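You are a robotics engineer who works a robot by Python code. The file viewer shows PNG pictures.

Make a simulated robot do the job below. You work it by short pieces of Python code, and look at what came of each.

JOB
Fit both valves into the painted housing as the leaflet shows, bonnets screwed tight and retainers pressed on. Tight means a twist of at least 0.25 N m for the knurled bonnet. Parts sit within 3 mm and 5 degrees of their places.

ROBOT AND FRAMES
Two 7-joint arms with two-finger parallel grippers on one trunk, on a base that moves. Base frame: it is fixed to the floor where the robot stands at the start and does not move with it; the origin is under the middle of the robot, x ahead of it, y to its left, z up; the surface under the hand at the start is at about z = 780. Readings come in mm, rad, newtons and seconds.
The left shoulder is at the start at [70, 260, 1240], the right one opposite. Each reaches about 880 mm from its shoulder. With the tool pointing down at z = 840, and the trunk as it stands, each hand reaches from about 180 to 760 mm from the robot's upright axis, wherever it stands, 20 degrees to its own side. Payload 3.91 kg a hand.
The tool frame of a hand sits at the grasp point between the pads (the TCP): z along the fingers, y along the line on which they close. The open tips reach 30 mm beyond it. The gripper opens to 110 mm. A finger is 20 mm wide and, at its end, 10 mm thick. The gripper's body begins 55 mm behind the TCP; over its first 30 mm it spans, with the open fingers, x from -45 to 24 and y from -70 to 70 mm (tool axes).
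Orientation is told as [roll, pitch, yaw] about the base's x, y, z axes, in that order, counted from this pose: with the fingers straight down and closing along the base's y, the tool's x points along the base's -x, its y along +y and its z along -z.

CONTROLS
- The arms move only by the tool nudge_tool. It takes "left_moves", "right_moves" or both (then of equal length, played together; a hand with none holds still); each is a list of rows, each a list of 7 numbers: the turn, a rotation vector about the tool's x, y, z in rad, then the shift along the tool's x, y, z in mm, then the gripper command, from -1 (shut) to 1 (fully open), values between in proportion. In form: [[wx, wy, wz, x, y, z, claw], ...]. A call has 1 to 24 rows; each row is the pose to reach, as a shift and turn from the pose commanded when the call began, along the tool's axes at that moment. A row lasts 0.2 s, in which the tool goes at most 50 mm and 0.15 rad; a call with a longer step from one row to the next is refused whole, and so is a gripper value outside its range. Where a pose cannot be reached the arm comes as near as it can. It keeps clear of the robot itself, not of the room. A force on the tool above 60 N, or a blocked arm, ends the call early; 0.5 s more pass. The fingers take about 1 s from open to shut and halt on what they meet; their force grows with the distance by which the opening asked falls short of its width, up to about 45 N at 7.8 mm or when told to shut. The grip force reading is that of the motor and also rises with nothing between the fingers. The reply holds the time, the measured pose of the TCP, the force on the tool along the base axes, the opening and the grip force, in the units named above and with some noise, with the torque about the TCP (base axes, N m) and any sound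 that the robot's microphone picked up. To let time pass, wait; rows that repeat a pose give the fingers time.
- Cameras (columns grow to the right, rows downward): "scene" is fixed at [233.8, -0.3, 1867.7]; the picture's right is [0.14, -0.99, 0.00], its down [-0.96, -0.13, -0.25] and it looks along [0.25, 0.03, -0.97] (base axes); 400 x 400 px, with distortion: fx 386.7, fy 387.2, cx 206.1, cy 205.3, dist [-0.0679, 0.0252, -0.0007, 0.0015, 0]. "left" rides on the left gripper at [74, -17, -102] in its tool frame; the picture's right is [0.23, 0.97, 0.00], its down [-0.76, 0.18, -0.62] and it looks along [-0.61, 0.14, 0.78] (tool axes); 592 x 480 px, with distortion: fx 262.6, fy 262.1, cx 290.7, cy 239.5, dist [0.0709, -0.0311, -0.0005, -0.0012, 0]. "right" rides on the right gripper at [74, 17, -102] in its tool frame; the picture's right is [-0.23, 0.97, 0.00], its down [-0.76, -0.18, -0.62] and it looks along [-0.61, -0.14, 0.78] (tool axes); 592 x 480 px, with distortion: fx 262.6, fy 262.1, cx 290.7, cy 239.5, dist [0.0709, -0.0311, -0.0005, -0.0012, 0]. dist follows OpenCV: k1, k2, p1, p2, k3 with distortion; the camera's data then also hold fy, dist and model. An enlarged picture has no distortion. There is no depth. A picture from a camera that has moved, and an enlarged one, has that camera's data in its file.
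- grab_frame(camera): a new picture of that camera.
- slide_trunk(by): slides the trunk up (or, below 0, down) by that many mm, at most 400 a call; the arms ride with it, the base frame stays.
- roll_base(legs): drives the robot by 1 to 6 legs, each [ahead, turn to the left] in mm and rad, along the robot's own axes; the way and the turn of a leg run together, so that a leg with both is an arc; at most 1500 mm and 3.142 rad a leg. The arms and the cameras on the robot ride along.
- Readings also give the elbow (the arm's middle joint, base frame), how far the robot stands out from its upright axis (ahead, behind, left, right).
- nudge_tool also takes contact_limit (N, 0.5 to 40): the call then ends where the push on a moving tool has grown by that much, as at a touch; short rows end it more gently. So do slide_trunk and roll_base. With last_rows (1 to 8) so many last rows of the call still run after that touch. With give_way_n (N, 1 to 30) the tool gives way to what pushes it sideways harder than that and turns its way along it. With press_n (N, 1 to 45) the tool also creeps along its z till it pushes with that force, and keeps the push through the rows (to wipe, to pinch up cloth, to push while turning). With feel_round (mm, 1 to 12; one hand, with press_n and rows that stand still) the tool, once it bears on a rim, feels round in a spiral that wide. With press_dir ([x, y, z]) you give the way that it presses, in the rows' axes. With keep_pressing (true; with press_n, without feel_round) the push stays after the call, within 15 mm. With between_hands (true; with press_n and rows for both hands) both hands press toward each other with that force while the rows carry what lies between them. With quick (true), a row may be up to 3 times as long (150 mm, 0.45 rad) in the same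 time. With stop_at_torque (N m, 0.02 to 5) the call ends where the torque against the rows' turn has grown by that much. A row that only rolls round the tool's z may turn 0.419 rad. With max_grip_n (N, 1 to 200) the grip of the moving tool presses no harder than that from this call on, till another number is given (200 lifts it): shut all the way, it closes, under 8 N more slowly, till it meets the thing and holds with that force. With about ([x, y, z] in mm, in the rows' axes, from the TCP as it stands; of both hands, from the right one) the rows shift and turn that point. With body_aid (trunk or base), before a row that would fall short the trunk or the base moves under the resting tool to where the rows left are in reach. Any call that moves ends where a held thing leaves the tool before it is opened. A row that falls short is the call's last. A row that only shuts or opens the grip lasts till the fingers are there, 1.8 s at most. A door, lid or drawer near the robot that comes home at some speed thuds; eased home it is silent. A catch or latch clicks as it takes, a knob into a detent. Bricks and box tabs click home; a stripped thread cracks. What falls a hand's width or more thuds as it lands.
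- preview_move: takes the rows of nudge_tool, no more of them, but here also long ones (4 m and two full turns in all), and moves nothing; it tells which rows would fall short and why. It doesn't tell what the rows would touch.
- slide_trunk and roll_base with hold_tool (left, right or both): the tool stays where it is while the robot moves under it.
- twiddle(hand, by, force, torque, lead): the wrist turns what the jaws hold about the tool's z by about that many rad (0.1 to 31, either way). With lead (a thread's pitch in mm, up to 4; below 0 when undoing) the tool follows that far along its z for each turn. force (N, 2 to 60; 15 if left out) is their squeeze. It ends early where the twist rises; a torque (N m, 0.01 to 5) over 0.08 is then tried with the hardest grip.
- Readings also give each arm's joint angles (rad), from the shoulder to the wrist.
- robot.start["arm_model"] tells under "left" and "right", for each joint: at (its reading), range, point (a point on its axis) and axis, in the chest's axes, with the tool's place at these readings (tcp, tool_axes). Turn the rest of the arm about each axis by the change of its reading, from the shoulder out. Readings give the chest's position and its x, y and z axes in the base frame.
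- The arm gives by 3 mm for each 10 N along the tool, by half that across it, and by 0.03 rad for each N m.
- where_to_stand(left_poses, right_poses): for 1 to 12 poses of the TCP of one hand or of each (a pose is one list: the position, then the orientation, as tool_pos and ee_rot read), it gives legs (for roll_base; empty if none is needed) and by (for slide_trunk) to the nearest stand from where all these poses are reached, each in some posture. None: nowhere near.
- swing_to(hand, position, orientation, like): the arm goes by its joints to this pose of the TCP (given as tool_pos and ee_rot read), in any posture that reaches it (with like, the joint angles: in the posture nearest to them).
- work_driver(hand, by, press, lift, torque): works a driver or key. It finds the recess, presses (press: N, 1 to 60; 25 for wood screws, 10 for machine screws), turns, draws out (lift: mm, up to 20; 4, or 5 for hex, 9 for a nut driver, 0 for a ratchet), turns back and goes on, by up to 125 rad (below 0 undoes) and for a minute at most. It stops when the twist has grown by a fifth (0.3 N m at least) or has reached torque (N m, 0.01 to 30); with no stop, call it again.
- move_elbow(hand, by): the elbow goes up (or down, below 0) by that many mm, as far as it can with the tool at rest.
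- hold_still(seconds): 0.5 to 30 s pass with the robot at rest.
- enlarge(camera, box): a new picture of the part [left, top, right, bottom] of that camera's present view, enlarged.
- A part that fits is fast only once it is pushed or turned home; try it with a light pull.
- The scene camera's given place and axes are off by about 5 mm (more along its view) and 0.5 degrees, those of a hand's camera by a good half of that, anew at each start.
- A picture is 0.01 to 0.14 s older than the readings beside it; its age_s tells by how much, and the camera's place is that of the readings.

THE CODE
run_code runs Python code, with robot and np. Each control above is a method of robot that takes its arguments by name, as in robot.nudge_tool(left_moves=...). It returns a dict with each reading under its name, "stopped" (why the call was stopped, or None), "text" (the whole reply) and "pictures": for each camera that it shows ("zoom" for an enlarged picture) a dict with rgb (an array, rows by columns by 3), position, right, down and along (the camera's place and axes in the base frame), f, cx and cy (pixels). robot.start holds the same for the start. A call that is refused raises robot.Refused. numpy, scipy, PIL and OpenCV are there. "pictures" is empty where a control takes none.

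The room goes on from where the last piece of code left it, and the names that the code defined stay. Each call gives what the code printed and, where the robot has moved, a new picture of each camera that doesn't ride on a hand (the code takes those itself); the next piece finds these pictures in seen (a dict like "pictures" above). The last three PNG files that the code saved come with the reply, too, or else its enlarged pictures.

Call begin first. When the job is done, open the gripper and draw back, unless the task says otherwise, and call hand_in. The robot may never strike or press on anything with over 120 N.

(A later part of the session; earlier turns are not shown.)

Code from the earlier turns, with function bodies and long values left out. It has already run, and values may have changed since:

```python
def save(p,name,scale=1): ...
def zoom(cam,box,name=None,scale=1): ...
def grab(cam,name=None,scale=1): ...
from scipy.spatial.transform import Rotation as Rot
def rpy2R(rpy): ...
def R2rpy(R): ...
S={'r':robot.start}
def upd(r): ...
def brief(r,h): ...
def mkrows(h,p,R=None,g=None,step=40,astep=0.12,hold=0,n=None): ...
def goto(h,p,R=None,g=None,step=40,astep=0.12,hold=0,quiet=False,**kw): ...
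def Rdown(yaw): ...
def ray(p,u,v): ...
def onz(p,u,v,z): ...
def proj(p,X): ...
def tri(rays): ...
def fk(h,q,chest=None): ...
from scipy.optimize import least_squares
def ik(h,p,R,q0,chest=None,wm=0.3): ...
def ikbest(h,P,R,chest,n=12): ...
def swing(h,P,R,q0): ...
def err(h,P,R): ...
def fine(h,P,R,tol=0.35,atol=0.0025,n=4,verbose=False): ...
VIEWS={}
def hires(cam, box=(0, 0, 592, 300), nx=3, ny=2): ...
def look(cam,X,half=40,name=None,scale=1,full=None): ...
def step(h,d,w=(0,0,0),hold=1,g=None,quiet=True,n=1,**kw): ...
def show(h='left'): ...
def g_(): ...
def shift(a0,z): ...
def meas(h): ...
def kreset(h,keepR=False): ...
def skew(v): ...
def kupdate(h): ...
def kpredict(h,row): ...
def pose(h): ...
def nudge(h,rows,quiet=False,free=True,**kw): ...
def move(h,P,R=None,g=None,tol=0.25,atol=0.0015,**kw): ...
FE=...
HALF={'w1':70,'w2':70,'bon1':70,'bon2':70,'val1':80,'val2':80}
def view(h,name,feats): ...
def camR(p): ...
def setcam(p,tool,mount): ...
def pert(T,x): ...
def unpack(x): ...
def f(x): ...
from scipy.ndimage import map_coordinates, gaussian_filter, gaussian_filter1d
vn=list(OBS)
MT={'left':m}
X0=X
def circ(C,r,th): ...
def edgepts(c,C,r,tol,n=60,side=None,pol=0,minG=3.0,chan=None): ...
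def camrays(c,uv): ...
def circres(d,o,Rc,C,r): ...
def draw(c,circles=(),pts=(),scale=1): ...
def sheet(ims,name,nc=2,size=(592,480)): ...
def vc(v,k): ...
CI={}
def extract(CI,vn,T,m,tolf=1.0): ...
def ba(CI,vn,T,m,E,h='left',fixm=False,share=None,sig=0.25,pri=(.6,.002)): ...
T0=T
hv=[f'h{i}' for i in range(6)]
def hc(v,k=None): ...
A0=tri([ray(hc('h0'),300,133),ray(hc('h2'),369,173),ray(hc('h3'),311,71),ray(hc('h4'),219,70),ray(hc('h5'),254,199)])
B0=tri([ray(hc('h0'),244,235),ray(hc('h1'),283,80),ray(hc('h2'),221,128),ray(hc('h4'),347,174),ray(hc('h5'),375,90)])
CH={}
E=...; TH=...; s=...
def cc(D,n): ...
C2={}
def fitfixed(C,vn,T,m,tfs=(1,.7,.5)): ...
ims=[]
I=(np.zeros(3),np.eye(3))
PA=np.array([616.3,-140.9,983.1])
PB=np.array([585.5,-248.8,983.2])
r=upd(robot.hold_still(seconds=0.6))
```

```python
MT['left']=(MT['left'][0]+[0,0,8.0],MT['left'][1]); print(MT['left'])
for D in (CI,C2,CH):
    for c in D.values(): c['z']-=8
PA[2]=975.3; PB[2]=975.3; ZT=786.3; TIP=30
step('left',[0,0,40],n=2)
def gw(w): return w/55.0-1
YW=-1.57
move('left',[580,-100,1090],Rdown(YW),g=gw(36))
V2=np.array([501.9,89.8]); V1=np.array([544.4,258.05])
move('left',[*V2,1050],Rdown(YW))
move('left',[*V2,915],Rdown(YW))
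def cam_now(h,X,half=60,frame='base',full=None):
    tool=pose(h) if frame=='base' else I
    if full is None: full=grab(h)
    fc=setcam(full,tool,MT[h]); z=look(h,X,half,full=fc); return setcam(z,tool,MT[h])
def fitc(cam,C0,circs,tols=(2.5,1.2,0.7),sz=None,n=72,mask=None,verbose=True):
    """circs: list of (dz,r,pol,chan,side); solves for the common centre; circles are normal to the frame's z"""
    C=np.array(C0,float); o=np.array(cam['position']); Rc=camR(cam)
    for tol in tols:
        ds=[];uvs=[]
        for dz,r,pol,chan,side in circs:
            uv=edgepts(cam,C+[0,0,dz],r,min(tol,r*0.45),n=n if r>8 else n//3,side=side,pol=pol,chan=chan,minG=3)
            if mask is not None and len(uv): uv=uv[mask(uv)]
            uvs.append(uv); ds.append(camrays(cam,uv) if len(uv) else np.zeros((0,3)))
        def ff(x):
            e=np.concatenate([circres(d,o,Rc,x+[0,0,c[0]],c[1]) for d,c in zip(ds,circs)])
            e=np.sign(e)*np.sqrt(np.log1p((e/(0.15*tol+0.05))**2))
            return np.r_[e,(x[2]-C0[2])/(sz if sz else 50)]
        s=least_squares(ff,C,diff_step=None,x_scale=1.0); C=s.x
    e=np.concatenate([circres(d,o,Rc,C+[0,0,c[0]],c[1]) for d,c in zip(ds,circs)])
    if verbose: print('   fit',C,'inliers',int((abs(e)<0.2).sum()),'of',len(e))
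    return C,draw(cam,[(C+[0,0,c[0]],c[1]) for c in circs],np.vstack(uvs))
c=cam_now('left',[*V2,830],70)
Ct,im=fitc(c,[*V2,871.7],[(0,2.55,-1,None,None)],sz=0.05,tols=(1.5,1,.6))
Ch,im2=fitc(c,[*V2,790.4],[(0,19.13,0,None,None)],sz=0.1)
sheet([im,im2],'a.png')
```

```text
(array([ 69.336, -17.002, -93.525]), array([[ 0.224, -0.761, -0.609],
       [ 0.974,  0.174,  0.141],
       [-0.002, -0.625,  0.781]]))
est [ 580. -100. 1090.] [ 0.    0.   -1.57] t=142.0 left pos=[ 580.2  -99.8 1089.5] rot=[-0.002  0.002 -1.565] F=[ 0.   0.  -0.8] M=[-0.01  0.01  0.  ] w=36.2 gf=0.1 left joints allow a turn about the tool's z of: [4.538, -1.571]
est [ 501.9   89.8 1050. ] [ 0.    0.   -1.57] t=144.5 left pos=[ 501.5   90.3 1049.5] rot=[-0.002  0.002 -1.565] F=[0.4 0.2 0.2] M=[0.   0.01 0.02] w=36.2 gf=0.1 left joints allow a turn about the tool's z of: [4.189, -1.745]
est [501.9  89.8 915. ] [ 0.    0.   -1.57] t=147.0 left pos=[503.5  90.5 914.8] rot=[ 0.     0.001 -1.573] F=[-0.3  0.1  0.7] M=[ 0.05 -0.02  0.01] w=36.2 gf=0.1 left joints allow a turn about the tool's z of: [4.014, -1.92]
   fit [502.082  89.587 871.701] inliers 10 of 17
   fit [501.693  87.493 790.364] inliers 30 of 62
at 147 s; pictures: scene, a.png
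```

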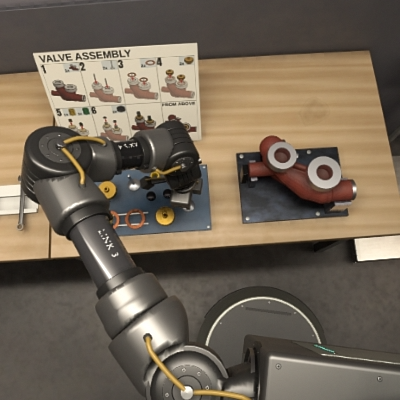

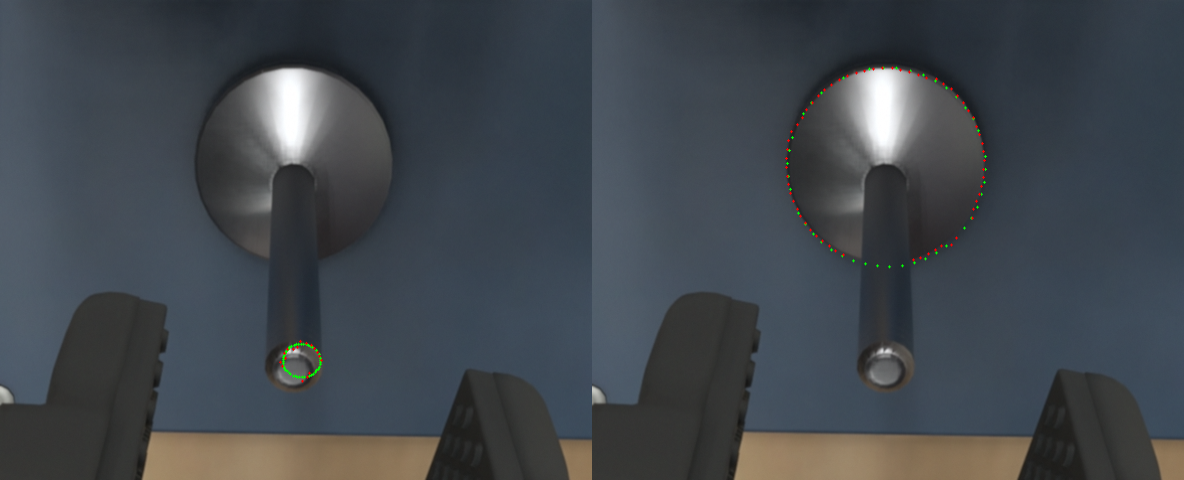

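```python
def coarse(cam,C0,circs,rng_=4,st=0.4,mask=None,cap=10):
    img=gaussian_filter(cam['rgb'].astype(np.float32),(1.3,1.3,0)); gy,gx=np.gradient(img,axis=(0,1)); H,W=img.shape[:2]
    g=np.arange(-rng_,rng_+1e-6,st); off=np.array([[a,b,0] for a in g for b in g]); sc=np.zeros(len(off)); o=np.array(cam['position']); Rc=camR(cam)
    def pj(P):
        c=(P-o)@Rc; return np.stack([c[...,0]/c[...,2]*cam['f']+cam['cx'],c[...,1]/c[...,2]*cam['f']+cam['cy']],-1)
    for dz,r,pol,chan,side in circs:
        C=np.array(C0,float)+[0,0,dz]; th=np.linspace(0,2*np.pi,90 if r>8 else 30,endpoint=False)
        if side is not None: th=th[np.cos(th-np.arctan2(C[1]-o[1],C[0]-o[0]))*side>-0.05]
        P=circ(C,r,th); tg=pj(circ(C,r,th+0.01))-pj(P); nrm=np.stack([tg[:,1],-tg[:,0]],1); nrm/=np.linalg.norm(nrm,axis=1)[:,None]
        nrm*=np.sign(((pj(circ(C,r+.1,th))-pj(P))*nrm).sum(1))[:,None]
        uv=pj(P[None]+off[:,None]); ok=(uv[...,0]>1)&(uv[...,0]<W-2)&(uv[...,1]>1)&(uv[...,1]<H-2)
        if mask is not None: ok&=mask(uv.reshape(-1,2)).reshape(ok.shape)
        G=np.stack([map_coordinates(gx[...,j],[uv[...,1],uv[...,0]],order=1)*nrm[:,0]+map_coordinates(gy[...,j],[uv[...,1],uv[...,0]],order=1)*nrm[:,1] for j in range(3)],-1)
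        G=np.linalg.norm(G,axis=-1) if pol==0 else np.maximum(0,pol*(G@(np.ones(3)/1.73 if chan is None else np.array(chan))))
        sc+=(np.tanh(G/cap)*ok).sum(1)
    return np.array(C0,float)+off[np.argmax(sc)]
def find(cam,C0,circs,rng_=4,sz=None,mask=None,tols=(1.0,0.7,0.5)):
    C=coarse(cam,C0,circs,rng_,mask=mask); return fitc(cam,C,circs,tols=tols,sz=sz,mask=mask)
VH=[(0,19.13,0,None,None)]; VT=[(0,2.55,-1,None,None),(-1.3,3.9,0,None,1)]
Ct,im=find(c,[*V2,871.7],VT,sz=0.05); Ch,im2=find(c,[*V2,790.4],VH,sz=0.1)
sheet([im,im2],'a.png')
```

```text
fit [501.137  88.582 871.7  ] inliers 17 of 37
   fit [501.296  88.022 790.313] inliers 46 of 59
at 147 s; pictures: a.png
```

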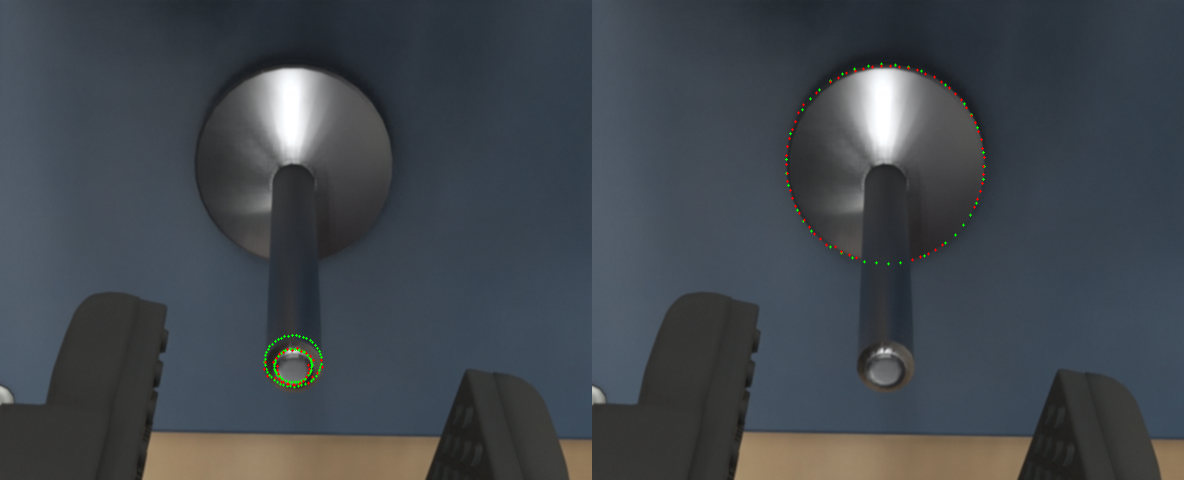

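```python
def grip(h,g,n=1,**kw):
    r=nudge(h,[[0,0,0,0,0,0,g]]*n,quiet=True,**kw); brief(r,h); return r
move('left',[501.2,88.3,868],Rdown(YW),step=15,contact_limit=6)
grip('left',-1,n=2,max_grip_n=30)
move('left',[501.2,88.3,900],Rdown(YW),step=10)
move('left',[505,80,1090],Rdown(YW))
r=upd(robot.hold_still(seconds=0.6)); brief(r,'left')
c=cam_now('left',[0,0,70],70,frame='tool')
Hd,im=find(c,[0,0,868-790.4],VH,sz=0.7)
sheet([im,grab('left')['rgb']],'a.png')
```

```text
est [501.2  88.3 868. ] [ 0.    0.   -1.57] t=149.7 left pos=[500.6  87.8 868.5] rot=[ 0.     0.001 -1.573] F=[ 0.5 -0.4  0.2] M=[ 0.02  0.   -0.02] w=36.2 gf=0.0 left joints allow a turn about the tool's z of: [4.014, -2.094]
t=151.5 left pos=[500.3  88.7 869.2] rot=[-0.002 -0.001 -1.567] F=[-1.3 -0.1  0.5] M=[0.   0.01 0.03] w=7.0 gf=34.4 left joints allow a turn about the tool's z of: [4.014, -2.094]
est [501.2  88.3 900. ] [ 0.    0.   -1.57] t=153.2 left pos=[502.4  88.3 901.7] rot=[-0.002 -0.001 -1.567] F=[-0.3 -0.4 -0.8] M=[ 0.    0.02 -0.01] w=7.0 gf=34.4 left joints allow a turn about the tool's z of: [4.014, -2.094]
t=154.6 left pos=[ 507.8   81.7 1026.3] rot=[ 0.001 -0.001 -1.567] F=[-0.3  0.5 -0.5] M=[0.01 0.04 0.03] w=0.0 gf=0.1 STOP: stopped in row 5 (left hand): the held thing left the tool; the commanded pose is now the measured one left joints allow a turn about the tool's z of: [4.189, -1.745] | heard: thud | stopped in row 5 (left hand): the held thing left the tool; the commanded pose is now the measured one
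t=155.3 left pos=[ 505.3   82.5 1027.1] rot=[ 0.003 -0.001 -1.567] F=[0.2 0.  0. ] M=[ 0.03 -0.02 -0.01] w=0.0 gf=0.0 
   fit [-4.444 -3.34  77.635] inliers 3 of 3
at 155 s; pictures: scene, a.png
```

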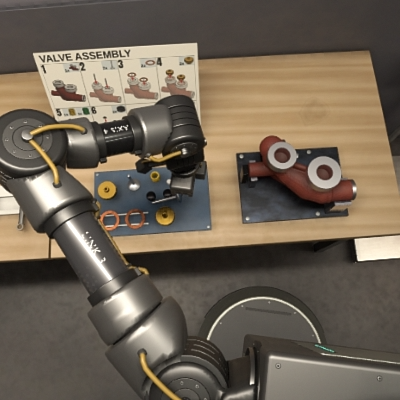

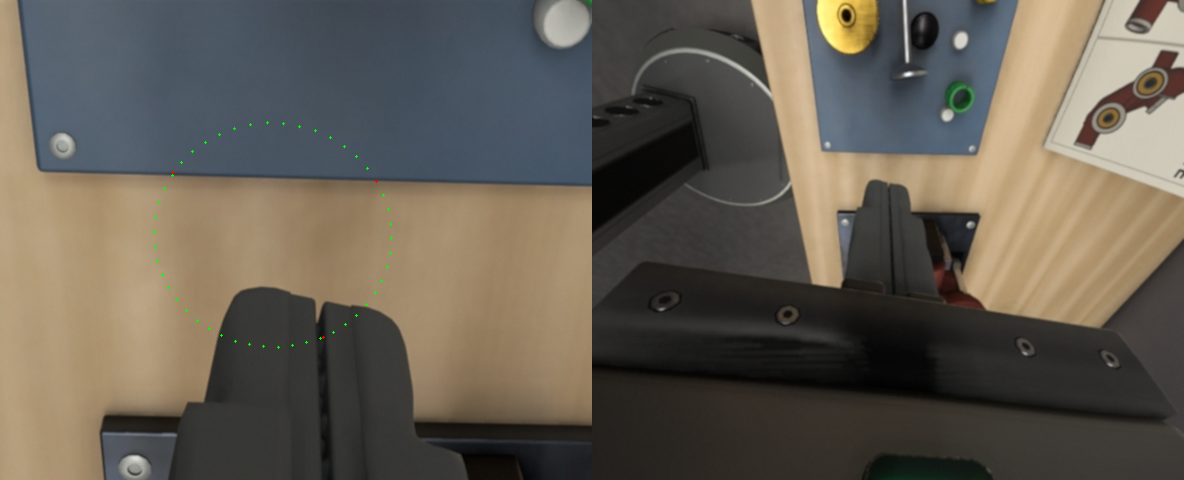

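```python
grip('left',1)
FE.update({'val2':(505,130,800),'ret1':(515,201,795),'ret2':(529,154,795)})
HALF['val2']=90
ims=[]
for i,(P,yaw) in enumerate((([505,140,960],-1.57),([510,130,950],0.0),([500,130,950],-3.0))):
    move('left',P,Rdown(yaw)); V=view('left',f'd{i}',['val2','ret1','ret2','bon2','pin1','w2','sprG','sprY']); ims.append(V['z']['val2']['rgb'])
ims.append(VIEWS['d1']['full']['rgb'])
sheet(ims,'a.png')
```

```text
t=156.4 left pos=[ 505.2   82.7 1026.7] rot=[ 0.001 -0.001 -1.567] F=[ 0.3 -0.7  0. ] M=[ 0.01  0.   -0.01] w=110.0 gf=0.0 left joints allow a turn about the tool's z of: [4.189, -1.745]
est [505. 140. 960.] [ 0.    0.   -1.57] t=158.7 left pos=[504.1 139.5 959.3] rot=[ 0.001 -0.001 -1.567] F=[-0.1 -0.3  0.2] M=[0.01 0.02 0.  ] w=110.0 gf=0.0 left joints allow a turn about the tool's z of: [4.014, -2.094]
est [510. 130. 950.] [ 0.  0. -0.] t=162.4 left pos=[508.  129.6 948.5] rot=[ 0.001 -0.001 -0.001] F=[-0.3 -0.4  0.1] M=[ 0.04 -0.01 -0.01] w=110.0 gf=0.3 left joints allow a turn about the tool's z of: [5.585, -0.524]
est [500. 130. 950.] [ 0.  0. -3.] t=169.1 left pos=[500.  130.7 950.9] rot=[ 0.002  0.    -2.999] F=[ 0.2 -0.3 -0.1] M=[0.03 0.   0.04] w=110.0 gf=0.0 left joints allow a turn about the tool's z of: [2.618, -3.491]
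at 169 s; pictures: scene, a.png
```

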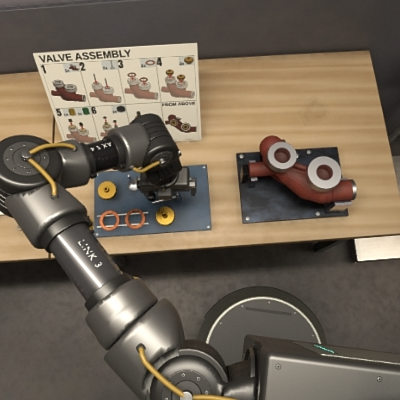

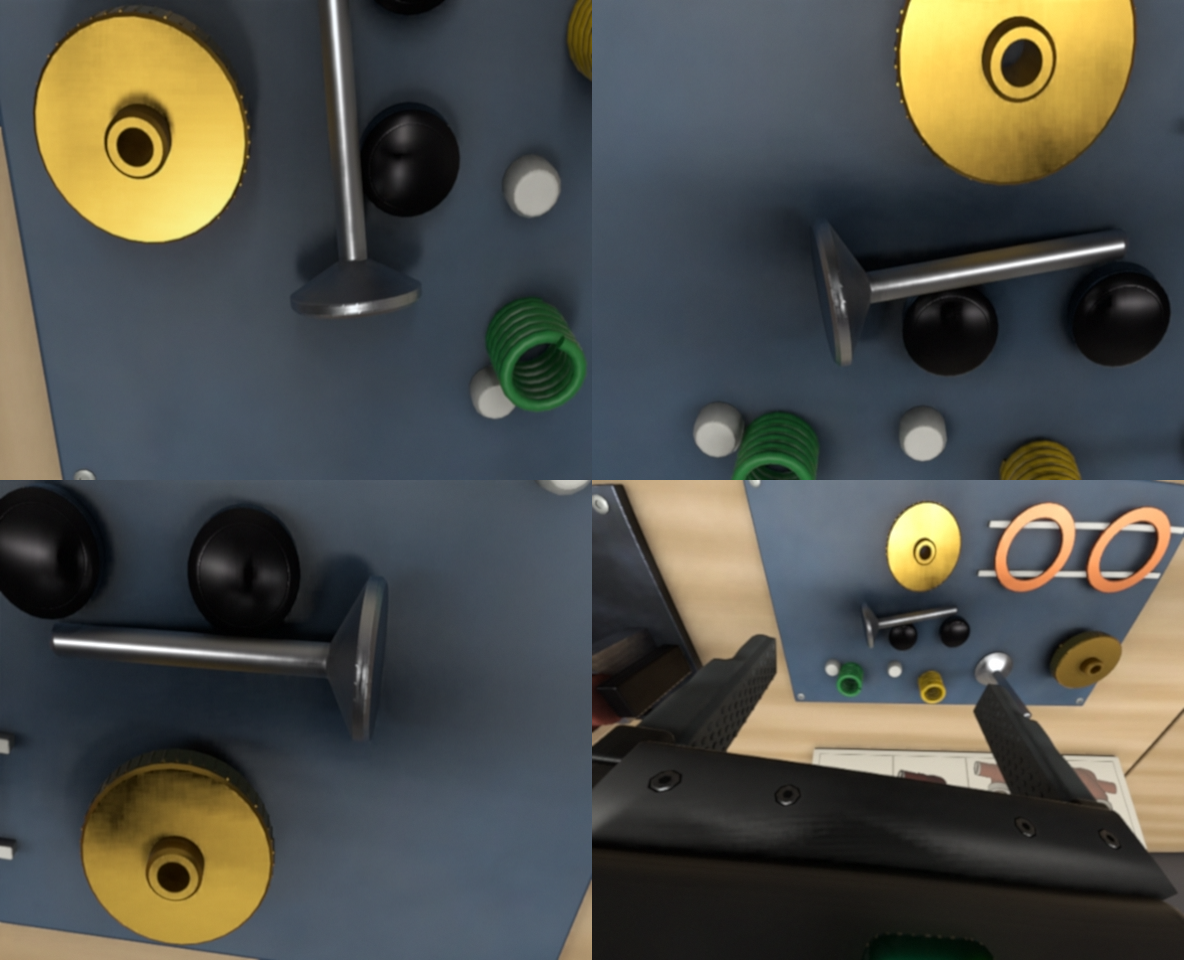

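```python
move('left',[520,200,960],Rdown(YW),g=gw(36))
move('left',[*V1,912],Rdown(YW))
c=cam_now('left',[*V1,830],70)
Ct,im=find(c,[*V1,871.7],VT,sz=0.05); Ch,im2=find(c,[*V1,790.4],VH,sz=0.1)
P=(Ct[:2]+Ch[:2])/2
move('left',[*P,860],Rdown(YW),step=15,contact_limit=6)
grip('left',-1,n=2,max_grip_n=200)
ims=[im2]
def headpos(z0):
    c=cam_now('left',[0,0,z0-10],60,frame='tool'); return find(c,[0,0,z0],[(0,19.13,0,None,None)],sz=0.05,rng_=3)
Hd,im=headpos(69.6); ims.append(im)
step('left',[0,0,5],quiet=False); Hd,im=headpos(69.6); ims.append(im)
r=upd(robot.hold_still(seconds=6)); brief(r,'left'); Hd,im=headpos(69.6); ims.append(im)
sheet(ims,'a.png')
```

```text
est [520. 200. 960.] [ 0.    0.   -1.57] t=173.2 left pos=[520.2 199.6 960.5] rot=[ 0.001  0.    -1.569] F=[ 0.1  0.2 -0.8] M=[ 0.   -0.01 -0.01] w=36.0 gf=0.1 left joints allow a turn about the tool's z of: [3.665, -2.269]
est [544.479 257.851 911.886] [ 0.   -0.   -1.57] t=175.5 left pos=[544.8 257.  911.4] rot=[ 0.002  0.    -1.569] F=[ 0.3 -0.7  0. ] M=[ 0.01  0.01 -0.05] w=36.0 gf=0.1 left joints allow a turn about the tool's z of: [3.491, -2.618]
   fit [544.003 258.231 871.702] inliers 18 of 37
   fit [544.028 257.964 790.444] inliers 47 of 66
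est [544.016 258.098 860.   ] [ 0.    0.   -1.57] t=179.2 left pos=[543.3 258.7 859.9] rot=[ 0.001  0.    -1.569] F=[-0.2  0.  -0.7] M=[-0.03  0.   -0.02] w=36.0 gf=0.1 left joints allow a turn about the tool's z of: [3.491, -2.793]
t=180.2 left pos=[544.5 257.5 860.5] rot=[ 0.002  0.    -1.569] F=[ 0.4 -0.6  0.8] M=[-0.03 -0.02  0.01] w=7.2 gf=44.9 left joints allow a turn about the tool's z of: [3.491, -2.793]
   fit [-0.776  0.308 69.606] inliers 30 of 50
t=180.7 left pos=[543.2 258.8 865.9] rot=[ 0.001  0.    -1.569] F=[-1.   0.2 -1.5] M=[ 0.    0.   -0.01] w=7.2 gf=45.1 left joints allow a turn about the tool's z of: [3.491, -2.793]
   fit [-0.77   0.327 69.606] inliers 31 of 50
t=186.7 left pos=[543.3 258.5 865.7] rot=[ 0.001  0.    -1.569] F=[ 0.   0.7 -1. ] M=[0.   0.01 0.01] w=7.2 gf=45.4 
   fit [-0.773  0.375 69.605] inliers 30 of 50
at 187 s; pictures: scene, a.png
```

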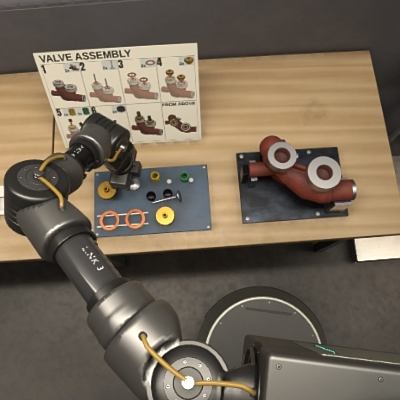

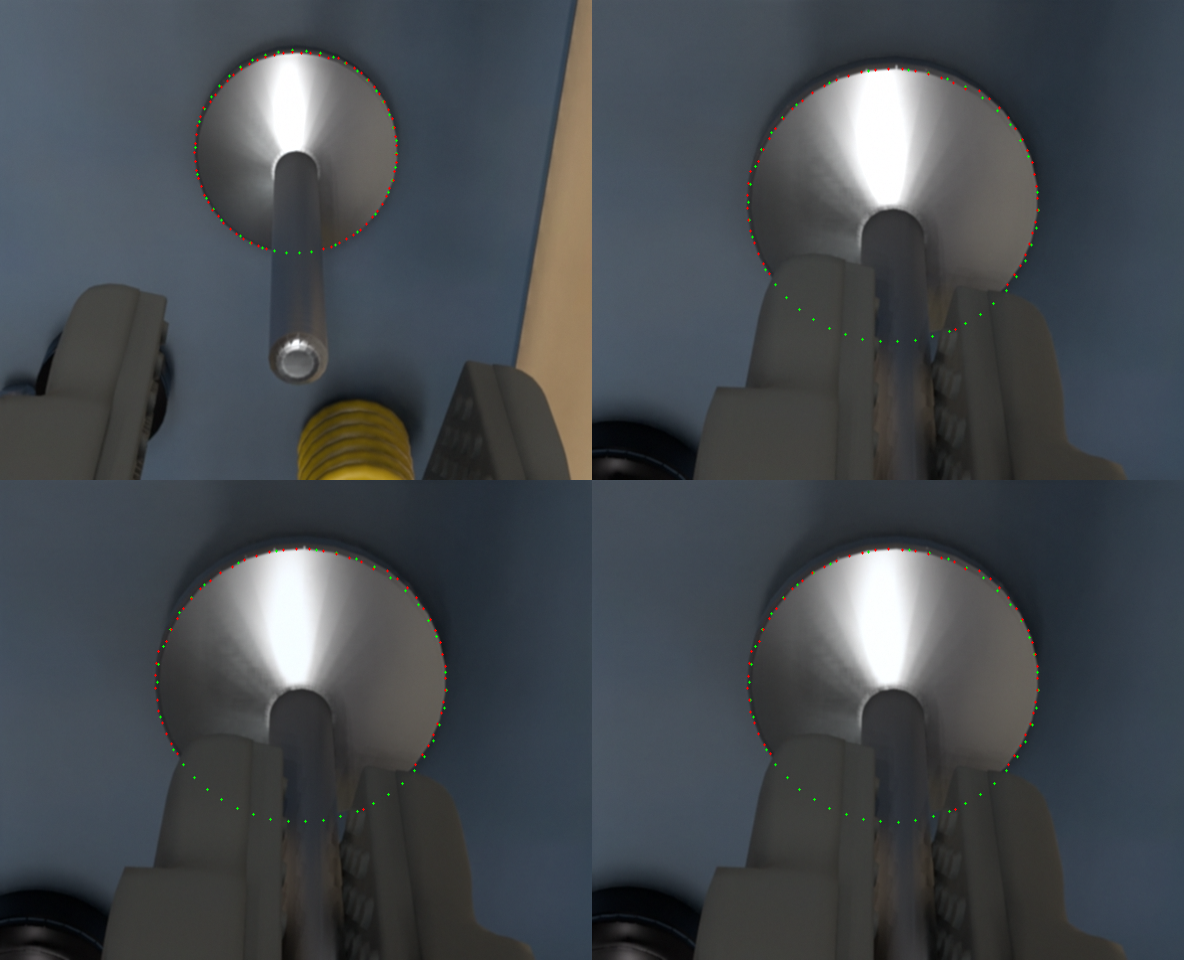

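```python
def chk(z0=69.6):
    assert not S['r']['stopped'], 'stopped'
    return headpos(z0)
move('left',[544,258,915],Rdown(YW),step=10); chk()
move('left',[570,150,915],Rdown(YW),step=15); chk()
move('left',[610,10,915],Rdown(YW),step=15); chk()
move('left',[610,10,1000],Rdown(YW),step=10); chk()
move('left',[610,10,1070],Rdown(YW),step=10); chk()
move('left',[PA[0],PA[1],1070],Rdown(YW),step=15); chk()
move('left',[PA[0],PA[1],PA[2]+73.7+6],Rdown(YW),step=10); Hd,im=chk()
RO={'A':35.9,'B':41.85}; PP={'A':PA,'B':PB}
def bossfit(k,half=80,circs=None,rng_=3,sz=None):
    tp,tR=pose('left'); C0=tR.T@(PP[k]-tp)
    # work in a frame at the TCP with z up so that level circles stay level
    full=grab('left'); tool=(np.zeros(3),tR); fc=setcam(full,tool,MT['left']); c=setcam(look('left',PP[k]-tp,half,full=fc),tool,MT['left'])
    C,im=find(c,PP[k]-tp,circs or [(0,RO[k],0,None,None),(0,20.7,0,None,None)],rng_=rng_,sz=sz); return C,im,c
C,im2,c=bossfit('A'); print('boss rel TCP',C,'expected',PA-pose('left')[0],'head rel TCP',pose('left')[1]@Hd)
sheet([im,im2],'a.png')
```

```text
est [544. 258. 915.] [ 0.    0.   -1.57] t=188.7 left pos=[543.8 256.7 915.8] rot=[ 0.001  0.    -1.569] F=[0.3 0.5 0.4] M=[-0.03  0.   -0.01] w=7.2 gf=45.0 left joints allow a turn about the tool's z of: [3.491, -2.618]
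   fit [-0.819  0.282 69.614] inliers 31 of 51
est [570. 150. 915.] [ 0.    0.   -1.57] t=191.4 left pos=[569.3 150.6 915.5] rot=[ 0.001  0.    -1.569] F=[-0.5  0.7 -1.1] M=[0.02 0.03 0.01] w=7.2 gf=45.4 left joints allow a turn about the tool's z of: [3.84, -2.443]
   fit [ 0.618 -0.079 69.591] inliers 40 of 52
est [610.  10. 915.] [ 0.    0.   -1.57] t=194.4 left pos=[608.3   9.8 914.6] rot=[ 0.001  0.    -1.569] F=[-0.3  1.6  0.2] M=[-0.04  0.02  0.  ] w=7.2 gf=45.3 left joints allow a turn about the tool's z of: [4.189, -2.094]
   fit [-0.166  0.043 69.618] inliers 52 of 54
est [ 610.   10. 1000.] [ 0.    0.   -1.57] t=197.2 left pos=[610.2  10.  998.9] rot=[ 0.001  0.    -1.569] F=[ 0.7  0.2 -0.4] M=[ 0.   -0.03  0.  ] w=7.2 gf=44.8 left joints allow a turn about the tool's z of: [4.189, -1.92]
   fit [-0.193  0.055 69.595] inliers 46 of 54
est [ 610.078   10.114 1070.202] [ 0.   -0.   -1.57] t=199.0 left pos=[ 610.4   10.5 1071. ] rot=[ 0.001  0.    -1.569] F=[-0.2  0.7 -1. ] M=[-0.03 -0.01  0.  ] w=7.2 gf=44.7 left joints allow a turn about the tool's z of: [4.189, -1.92]
   fit [-0.175  0.07  69.591] inliers 38 of 51
est [ 616.3 -140.9 1070. ] [ 0.    0.   -1.57] t=202.3 left pos=[ 615.7 -142.4 1070.7] rot=[ 0.001  0.    -1.569] F=[ 0.1  0.3 -1.2] M=[0.02 0.01 0.04] w=7.2 gf=45.2 left joints allow a turn about the tool's z of: [4.538, -1.745]
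   fit [ 0.727 -0.168 69.592] inliers 36 of 53
est [ 616.3 -140.9 1055. ] [ 0.    0.   -1.57] t=203.6 left pos=[ 615.7 -140.2 1056.3] rot=[ 0.001  0.    -1.571] F=[0.  0.6 0.4] M=[-0.01 -0.03  0.02] w=7.2 gf=45.0 left joints allow a turn about the tool's z of: [4.538, -1.745]
   fit [ 0.729 -0.195 69.591] inliers 34 of 51
   fit [  0.917  -0.432 -79.947] inliers 63 of 100
boss rel TCP [  0.917  -0.432 -79.947] expected [  0.    0.  -79.7] head rel TCP [ -0.196   0.729 -69.591]
at 204 s; pictures: scene, a.png
```

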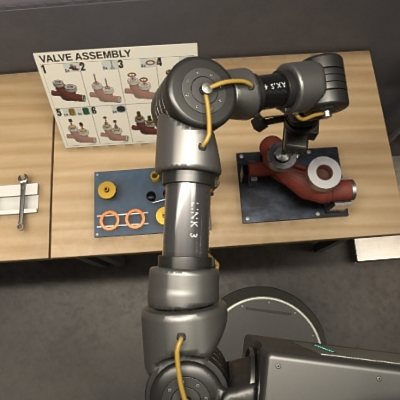

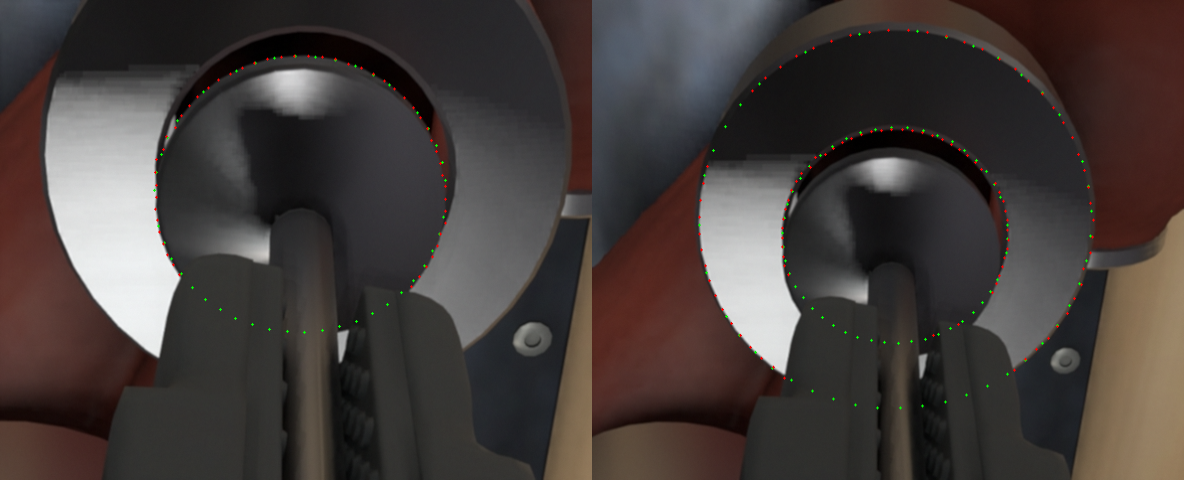

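```python
def servo(fitfn,off,n=5,tol=0.35,gain=0.8,dz=0):
    for i in range(n):
        C,im,c=fitfn(); e=C[:2]-off[:2]; print('   servo err',e,'z',round(C[2],2))
        if np.linalg.norm(e)<tol: break
        if i<n-1: step('left',[gain*e[0],gain*e[1],dz],hold=1)
    return C,im
off=np.array([0.05,-0.2])
step('left',[0.8,-0.2,-3])
C,im=servo(lambda:bossfit('A'),off)
r=step('left',[0,0,-10],n=10,hold=0,quiet=False,contact_limit=4)
C,im2,c=bossfit('A')
sheet([im,im2],'a.png')
```

```text
fit [  0.679   0.763 -76.855] inliers 65 of 102
   servo err [0.629 0.963] z -76.85
   fit [  0.48   -0.131 -77.124] inliers 72 of 107
   servo err [0.43  0.069] z -77.12
   fit [ -0.568  -0.24  -76.831] inliers 64 of 101
   servo err [-0.618 -0.04 ] z -76.83
   fit [  0.274  -0.823 -77.009] inliers 65 of 105
   servo err [ 0.224 -0.623] z -77.01
   fit [ -0.71   -0.341 -77.313] inliers 65 of 102
   servo err [-0.76  -0.141] z -77.31
t=208.9 left pos=[ 616.4 -140.6 1043.2] rot=[ 0.001  0.    -1.569] F=[-1.4 -0.5 -0.4] M=[ 0.01  0.04 -0.02] w=7.2 gf=44.7 left joints allow a turn about the tool's z of: [4.538, -1.745]
   fit [ -0.727  -0.307 -68.384] inliers 78 of 101
at 209 s; pictures: scene, a.png
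```

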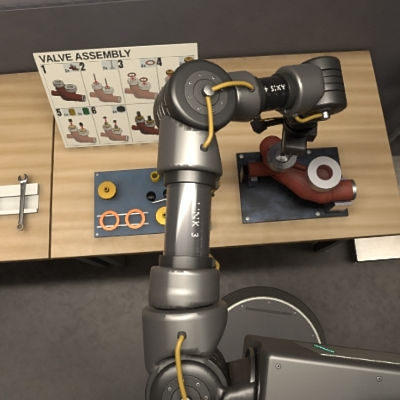

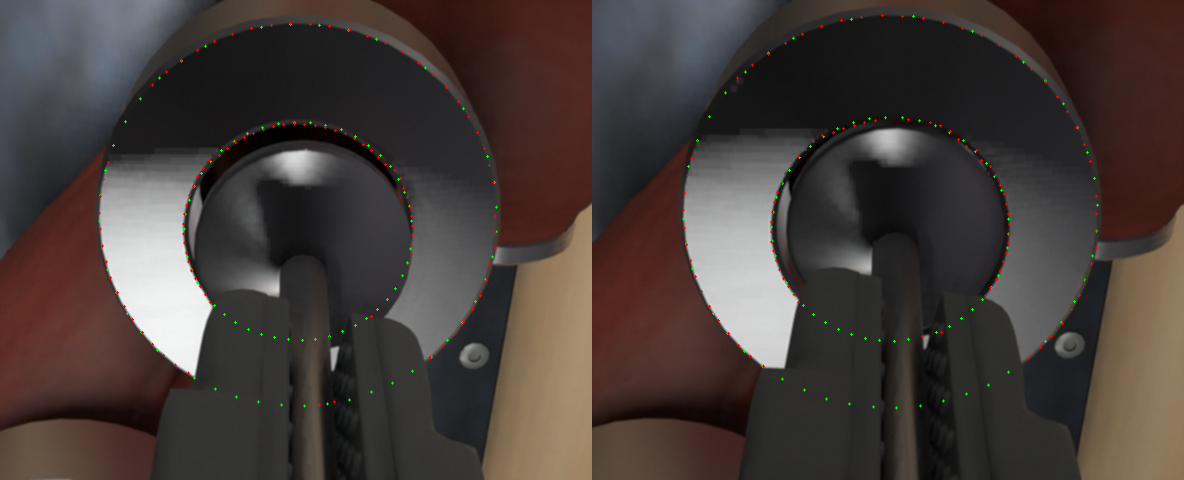

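```python
step('left',[-0.6,-0.1,0],quiet=False)
r=step('left',[0,0,-32],n=24,hold=0,quiet=False,contact_limit=4)
r=upd(robot.hold_still(seconds=0.6)); brief(r,'left')
C,im2,c=bossfit('A'); print('depth of head bottom',73.7+C[2])
sheet([im2,c['rgb']],'a.png')
```

```text
t=209.4 left pos=[ 616.5 -140.6 1043.1] rot=[ 0.     0.001 -1.57 ] F=[ 0.4  0.8 -0.5] M=[0.   0.04 0.01] w=7.2 gf=45.1 left joints allow a turn about the tool's z of: [4.538, -1.745]
t=213.9 left pos=[ 616.1 -140.4 1019.2] rot=[ 0.001  0.001 -1.57 ] F=[-0.2  0.1 -0.2] M=[ 0.02  0.01 -0.01] w=7.2 gf=44.7 STOP: stopped in row 20 (left hand): the force on the tool changed by as much as was asked; the commanded pose now lies on the row's line, as far along as the tool got left joints allow a turn about the tool's z of: [4.538, -1.745] | stopped in row 20 (left hand): the force on the tool changed by as much as was asked; the commanded pose now lies on the row's line, as far along as the tool got
t=214.5 left pos=[ 616.1 -140.4 1019.2] rot=[ 0.001  0.001 -1.57 ] F=[-0.9 -1.2  1.2] M=[-0.04  0.04  0.  ] w=7.2 gf=45.1 
   fit [ -0.784   0.105 -44.363] inliers 63 of 96
depth of head bottom 29.33717090793686
at 215 s; pictures: scene, a.png
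```

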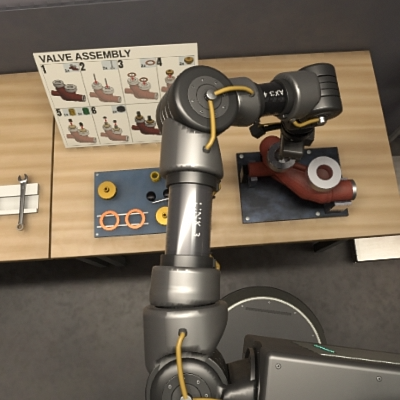

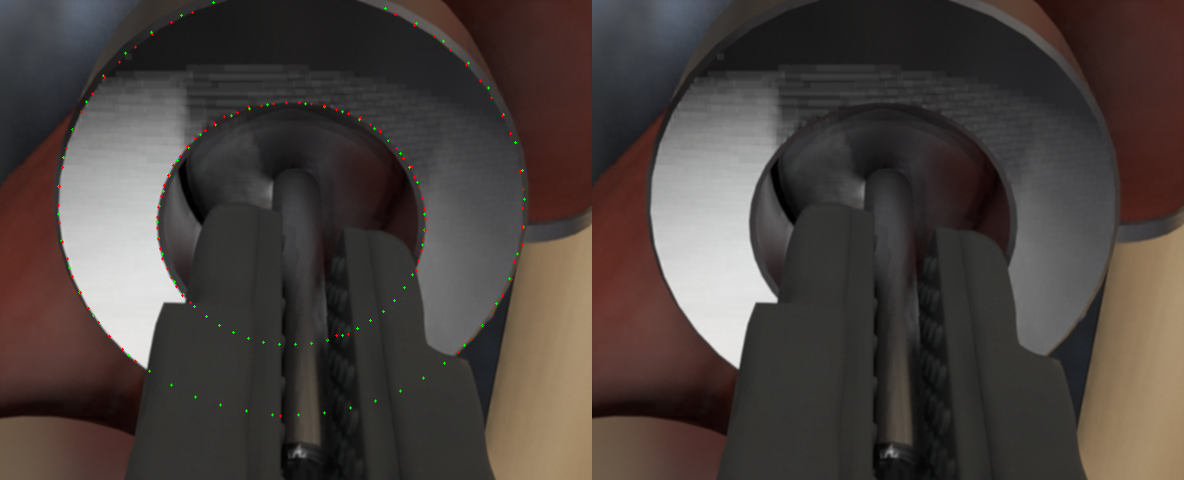

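```python
step('left',[-0.6,0.1,0.5],quiet=False)
r=step('left',[0,0,-5],n=10,hold=0,quiet=False,contact_limit=8)
C,im2,c=bossfit('A'); print('depth of head bottom',73.7+C[2])
grip('left',gw(30),n=2)
step('left',[0,0,55],n=5,quiet=False)
def tipfit(k,ztip,half=60,rng_=4):
    tp,tR=pose('left'); full=grab('left'); tool=(np.zeros(3),tR); fc=setcam(full,tool,MT['left']); X=np.r_[PP[k][:2],ztip]-tp
    c=setcam(look('left',X,half,full=fc),tool,MT['left']); C,im=find(c,X,[(0,2.55,-1,None,None),(-1.4,4.0,0,None,1)],rng_=rng_,sz=0.05); return C,im,c
C,im,c=bossfit('A',90); Ct,im2,c2=tipfit('A',pose('left')[0][2]+C[2]-29.3+85.4); print(Ct-C)
sheet([im,im2],'a.png')
```

```text
t=215.3 left pos=[ 616.8 -140.  1019.6] rot=[ 0.001  0.001 -1.57 ] F=[-1.   0.1 -0.6] M=[-0.03  0.    0.01] w=7.2 gf=44.7 left joints allow a turn about the tool's z of: [4.538, -1.745]
t=217.5 left pos=[ 616.3 -139.4 1020.2] rot=[ 0.001  0.001 -1.57 ] F=[0.2 0.6 0.1] M=[-0.01  0.01  0.01] w=7.2 gf=44.8 STOP: stopped in row 8 (left hand): the force on the tool changed by as much as was asked; the commanded pose now lies on the row's line, as far along as the tool got left joints allow a turn about the tool's z of: [4.538, -1.745] | stopped in row 8 (left hand): the force on the tool changed by as much as was asked; the commanded pose now lies on the row's line, as far along as the tool got
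   fit [  0.426  -0.446 -44.505] inliers 70 of 92
depth of head bottom 29.19485241888227
t=218.2 left pos=[ 616.6 -139.3 1019.9] rot=[ 0.001  0.001 -1.57 ] F=[0.6 0.3 0.1] M=[-0.01  0.02  0.01] w=30.5 gf=0.1 left joints allow a turn about the tool's z of: [4.538, -1.745]
t=219.6 left pos=[ 615.4 -138.8 1073.2] rot=[ 0.001  0.    -1.571] F=[-0.3 -0.1  0.3] M=[ 0.   -0.01 -0.04] w=30.5 gf=0.2 left joints allow a turn about the tool's z of: [4.538, -1.745]
   fit [  0.715  -1.173 -98.584] inliers 104 of 124
   fit [  0.586  -1.108 -42.487] inliers 17 of 37
[-0.129  0.065 56.097]
at 220 s; pictures: scene, a.png
```

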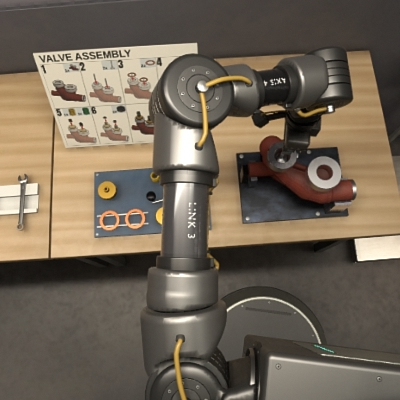

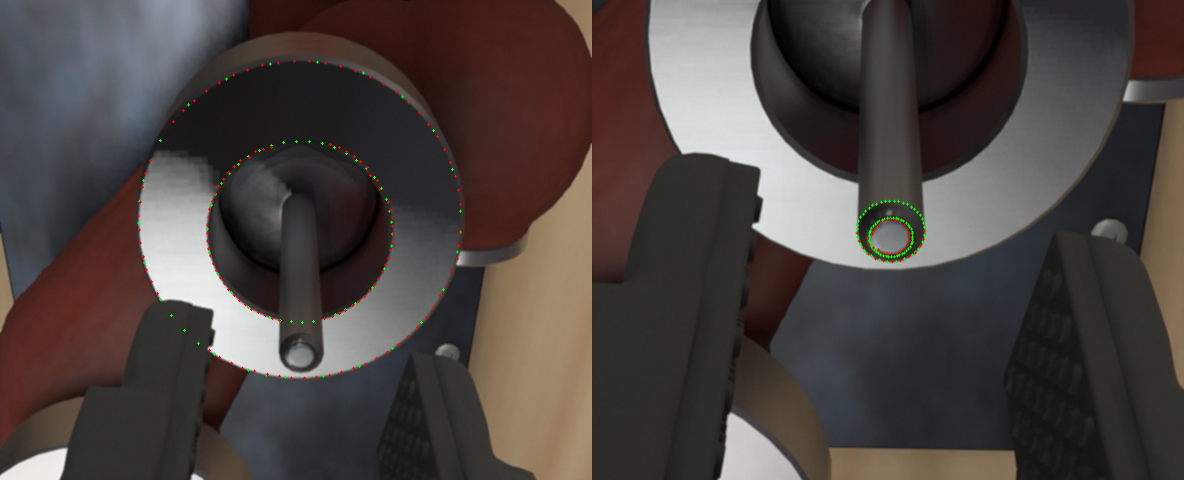

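```python
def dc(v,k='val2'): return setcam(VIEWS[v]['z'][k],VIEWS[v]['est'],MT['left'])
def rr(v,u,w): c=dc(v); return ray(c,u,w*c['rgb'].shape[0]/480)
J=tri([rr('d0',353,260),rr('d1',278,288),rr('d2',328,178)]); Hc=tri([rr('d0',356,295),rr('d1',242,293),rr('d2',370.5,178.5)]); Tp=tri([rr('d1',533,242),rr('d2',53,160)])
print(J,Hc,Tp); ax=Tp[0]-Hc[0]; print(np.linalg.norm(ax),ax/np.linalg.norm(ax))
C3={k:dict(k=k,xy=C2[k]['xy'].copy(),z=797,r=13.86,pol=1,chan=None,side=1,tol=3) for k in('ret1','ret2')}
fitfixed(C3,['d0','d1','d2'],{v:VIEWS[v]['est'] for v in('d0','d1','d2')},MT['left'])
def Rtilt(yaw,a):  # tilt about the tool's y; a>0 swings the tool's z toward the camera side (+x)
    return Rdown(yaw)@Rot.from_rotvec([0,a,0]).as_matrix()
q0=np.array(S['r']['left_joint angles'])
for yaw in (-0.8,-1.2,-1.57,-2.0,-2.5,-3.14):
    out=[]; q=q0.copy(); q[6]+=yaw+1.57
    for a,P in ((-35,[510,110,815]),(0,[510,100,880]),(35,[510,90,860]),(65,[510,85,835])):
        q,e,m=ik('left',np.array(P,float),Rtilt(yaw,np.radians(a)),q,wm=1.0); out.append((a,round(float(e),1),round(float(m),2)))
    print(yaw,out,q,fk('left',q)[2][3:].round().tolist())
```

```text
(array([521.001, 127.641, 803.864]), [0.4218923210427558, 0.5325310817259598, 0.5371092213938704]) (array([524.592, 117.954, 804.031]), [0.5309923329187928, 0.9021172776151758, 0.8998494611661838]) (array([496.957, 195.106, 791.019]), [0.38765653851320947, 0.38765653851310705])
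82.97884459283449 [-0.333  0.93  -0.157]
ret1 [516.342 201.243] 796.79 13.78 0.132
ret2 [530.119 153.772] 797.58 13.67 0.2
-0.8 [(-35, 0.0, 0.86), (0, 0.0, 0.38), (35, 0.0, 0.16), (65, 79.1, 0.0)] [ 1.261  0.05  -2.566  0.987 -1.466  0.416  1.672] [[481.0, 8.0, 1196.0], [587.0, -80.0, 1006.0], [574.0, -19.0, 960.0], [545.0, 13.0, 926.0]]
-1.2 [(-35, 0.0, 0.78), (0, 0.0, 0.38), (35, 0.0, 0.15), (65, 67.1, 0.0)] [ 1.237  0.013 -2.566  1.058 -1.466  0.11   1.537] [[478.0, -6.0, 1187.0], [561.0, -106.0, 993.0], [548.0, -45.0, 946.0], [534.0, -3.0, 913.0]]
-1.57 [(-35, 0.0, 0.64), (0, 0.0, 0.38), (35, 0.0, 0.14), (65, 59.9, 0.0)] [ 1.197 -0.001 -2.566  1.104 -1.466 -0.191  1.405] [[471.0, -11.0, 1173.0], [535.0, -116.0, 974.0], [521.0, -55.0, 928.0], [521.0, -11.0, 896.0]]
-2.0 [(-35, 0.0, 0.5), (0, 0.0, 0.38), (35, 0.0, 0.15), (65, 60.8, 0.0)] [ 1.159  0.035 -2.566  1.237 -1.466 -0.597  1.301] [[465.0, 3.0, 1160.0], [495.0, -108.0, 956.0], [476.0, -47.0, 911.0], [495.0, -5.0, 881.0]]
-2.5 [(-35, 0.0, 0.38), (0, 0.0, 0.38), (35, 0.0, 0.21), (65, 54.2, 0.0)] [ 1.123  0.188 -2.566  1.484 -1.466 -1.211  1.169] [[455.0, 61.0, 1150.0], [439.0, -52.0, 945.0], [408.0, 7.0, 906.0], [447.0, 34.0, 878.0]]
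-3.14 [(-35, 0.0, 0.15), (0, 0.0, 0.38), (35, 0.0, 0.52), (65, 0.0, 0.6)] [ 0.102  0.836 -1.213  1.77   0.863 -0.487 -2.392] [[167.0, 268.0, 1063.0], [264.0, 109.0, 920.0], [338.0, 85.0, 915.0], [388.0, 85.0, 892.0]]
at 220 s; pictures: none, as the robot has not moved
```

```python
move('left',[610,-30,1100],Rdown(YW),g=gw(48))
YV=-1.227
move('left',[524.3,118.8,1000],Rdown(YV))
move('left',[524.3,118.8,868],Rdown(YV))
c=cam_now('left',[520,130,800],90)
sheet([draw(c,[(np.array([J[0],Hc[0],Tp[0]]),0)]),grab('left')['rgb']],'a.png')
```

```text
est [ 610.  -30. 1100.] [ 0.    0.   -1.57] t=222.0 left pos=[ 609.9  -30.9 1100.8] rot=[-0.001  0.    -1.57 ] F=[-0.1 -0.2 -0.8] M=[ 0.01  0.   -0.01] w=48.2 gf=0.1 left joints allow a turn about the tool's z of: [4.363, -1.745]
est [ 524.3  118.8 1000. ] [ 0.     0.    -1.227] t=224.6 left pos=[522.7 120.7 998.7] rot=[ 0.001  0.    -1.228] F=[-0.6  1.1  0.3] M=[0.01 0.01 0.01] w=48.2 gf=0.0 left joints allow a turn about the tool's z of: [4.363, -1.571]
est [524.3 118.8 868. ] [ 0.     0.    -1.227] t=226.5 left pos=[525.8 116.9 869.4] rot=[ 0.001  0.    -1.228] F=[-0.1 -0.7 -0.5] M=[ 0.03 -0.03  0.04] w=48.2 gf=0.1 left joints allow a turn about the tool's z of: [4.363, -1.92]
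at 227 s; pictures: scene, a.png
```

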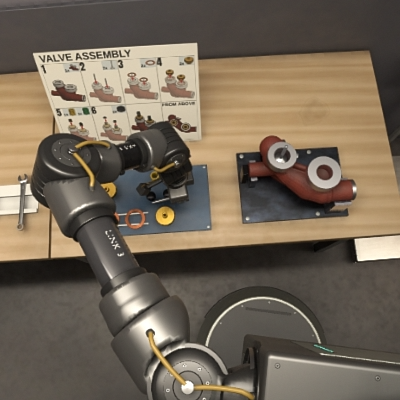

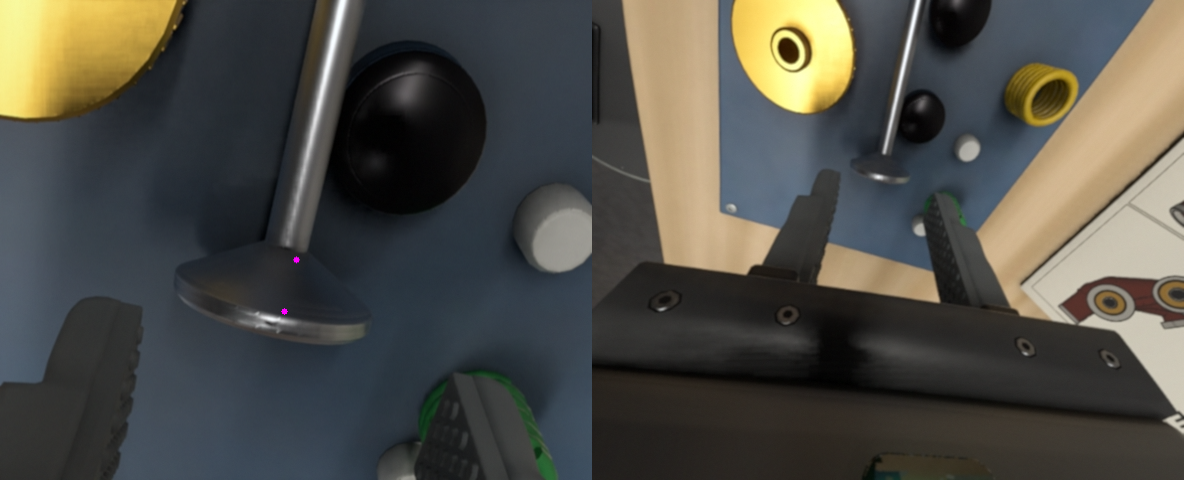

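```python
Pn=onz(c,273,300*c['rgb'].shape[0]/480,805); print(Pn)
move('left',[Pn[0],Pn[1],845],Rdown(YV),step=10,contact_limit=5)
c=cam_now('left',[520,125,805],90); im0=draw(c,[(np.array([Pn]),0)])
move('left',[Pn[0],Pn[1],826],Rdown(YV),step=6,contact_limit=5)
grip('left',-1,n=2)
im1=cam_now('left',[520,130,805],90)['rgb']
step('left',[-2,0,8],n=4,quiet=False)
r=upd(robot.hold_still(seconds=2)); brief(r,'left')
sheet([im0,im1,cam_now('left',[520,130,813],90)['rgb'],grab('left')['rgb']],'a.png')
```

```text
[521.317 119.    805.   ]
est [521.317 119.    845.   ] [ 0.     0.    -1.227] t=228.3 left pos=[522.5 118.3 845. ] rot=[ 0.001  0.    -1.228] F=[ 1.3 -0.8 -0.2] M=[0.03 0.   0.03] w=48.2 gf=0.0 left joints allow a turn about the tool's z of: [4.189, -1.92]
est [521.421 119.133 826.002] [ 0.     0.    -1.227] t=229.6 left pos=[521.8 119.7 826. ] rot=[ 0.001  0.    -1.228] F=[-0.7  0.4  0.1] M=[ 0.01 -0.04 -0.02] w=48.2 gf=0.0 left joints allow a turn about the tool's z of: [4.189, -1.92]
t=230.6 left pos=[522.3 119.4 826.1] rot=[ 0.001  0.    -1.228] F=[ 0.5 -0.5  0. ] M=[ 0.01 -0.02  0.04] w=36.6 gf=44.9 left joints allow a turn about the tool's z of: [4.189, -1.92]
t=231.7 left pos=[519.1 119.  833.6] rot=[ 0.001  0.    -1.228] F=[-0.6 -0.2 -0.7] M=[ 0.   -0.02  0.02] w=36.6 gf=44.7 left joints allow a turn about the tool's z of: [4.189, -1.92]
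t=233.7 left pos=[519.2 118.9 833.5] rot=[ 0.001  0.    -1.228] F=[-0.5 -0.1 -0.6] M=[-0.03  0.01 -0.01] w=36.6 gf=45.2
at 234 s; pictures: scene, a.png
```

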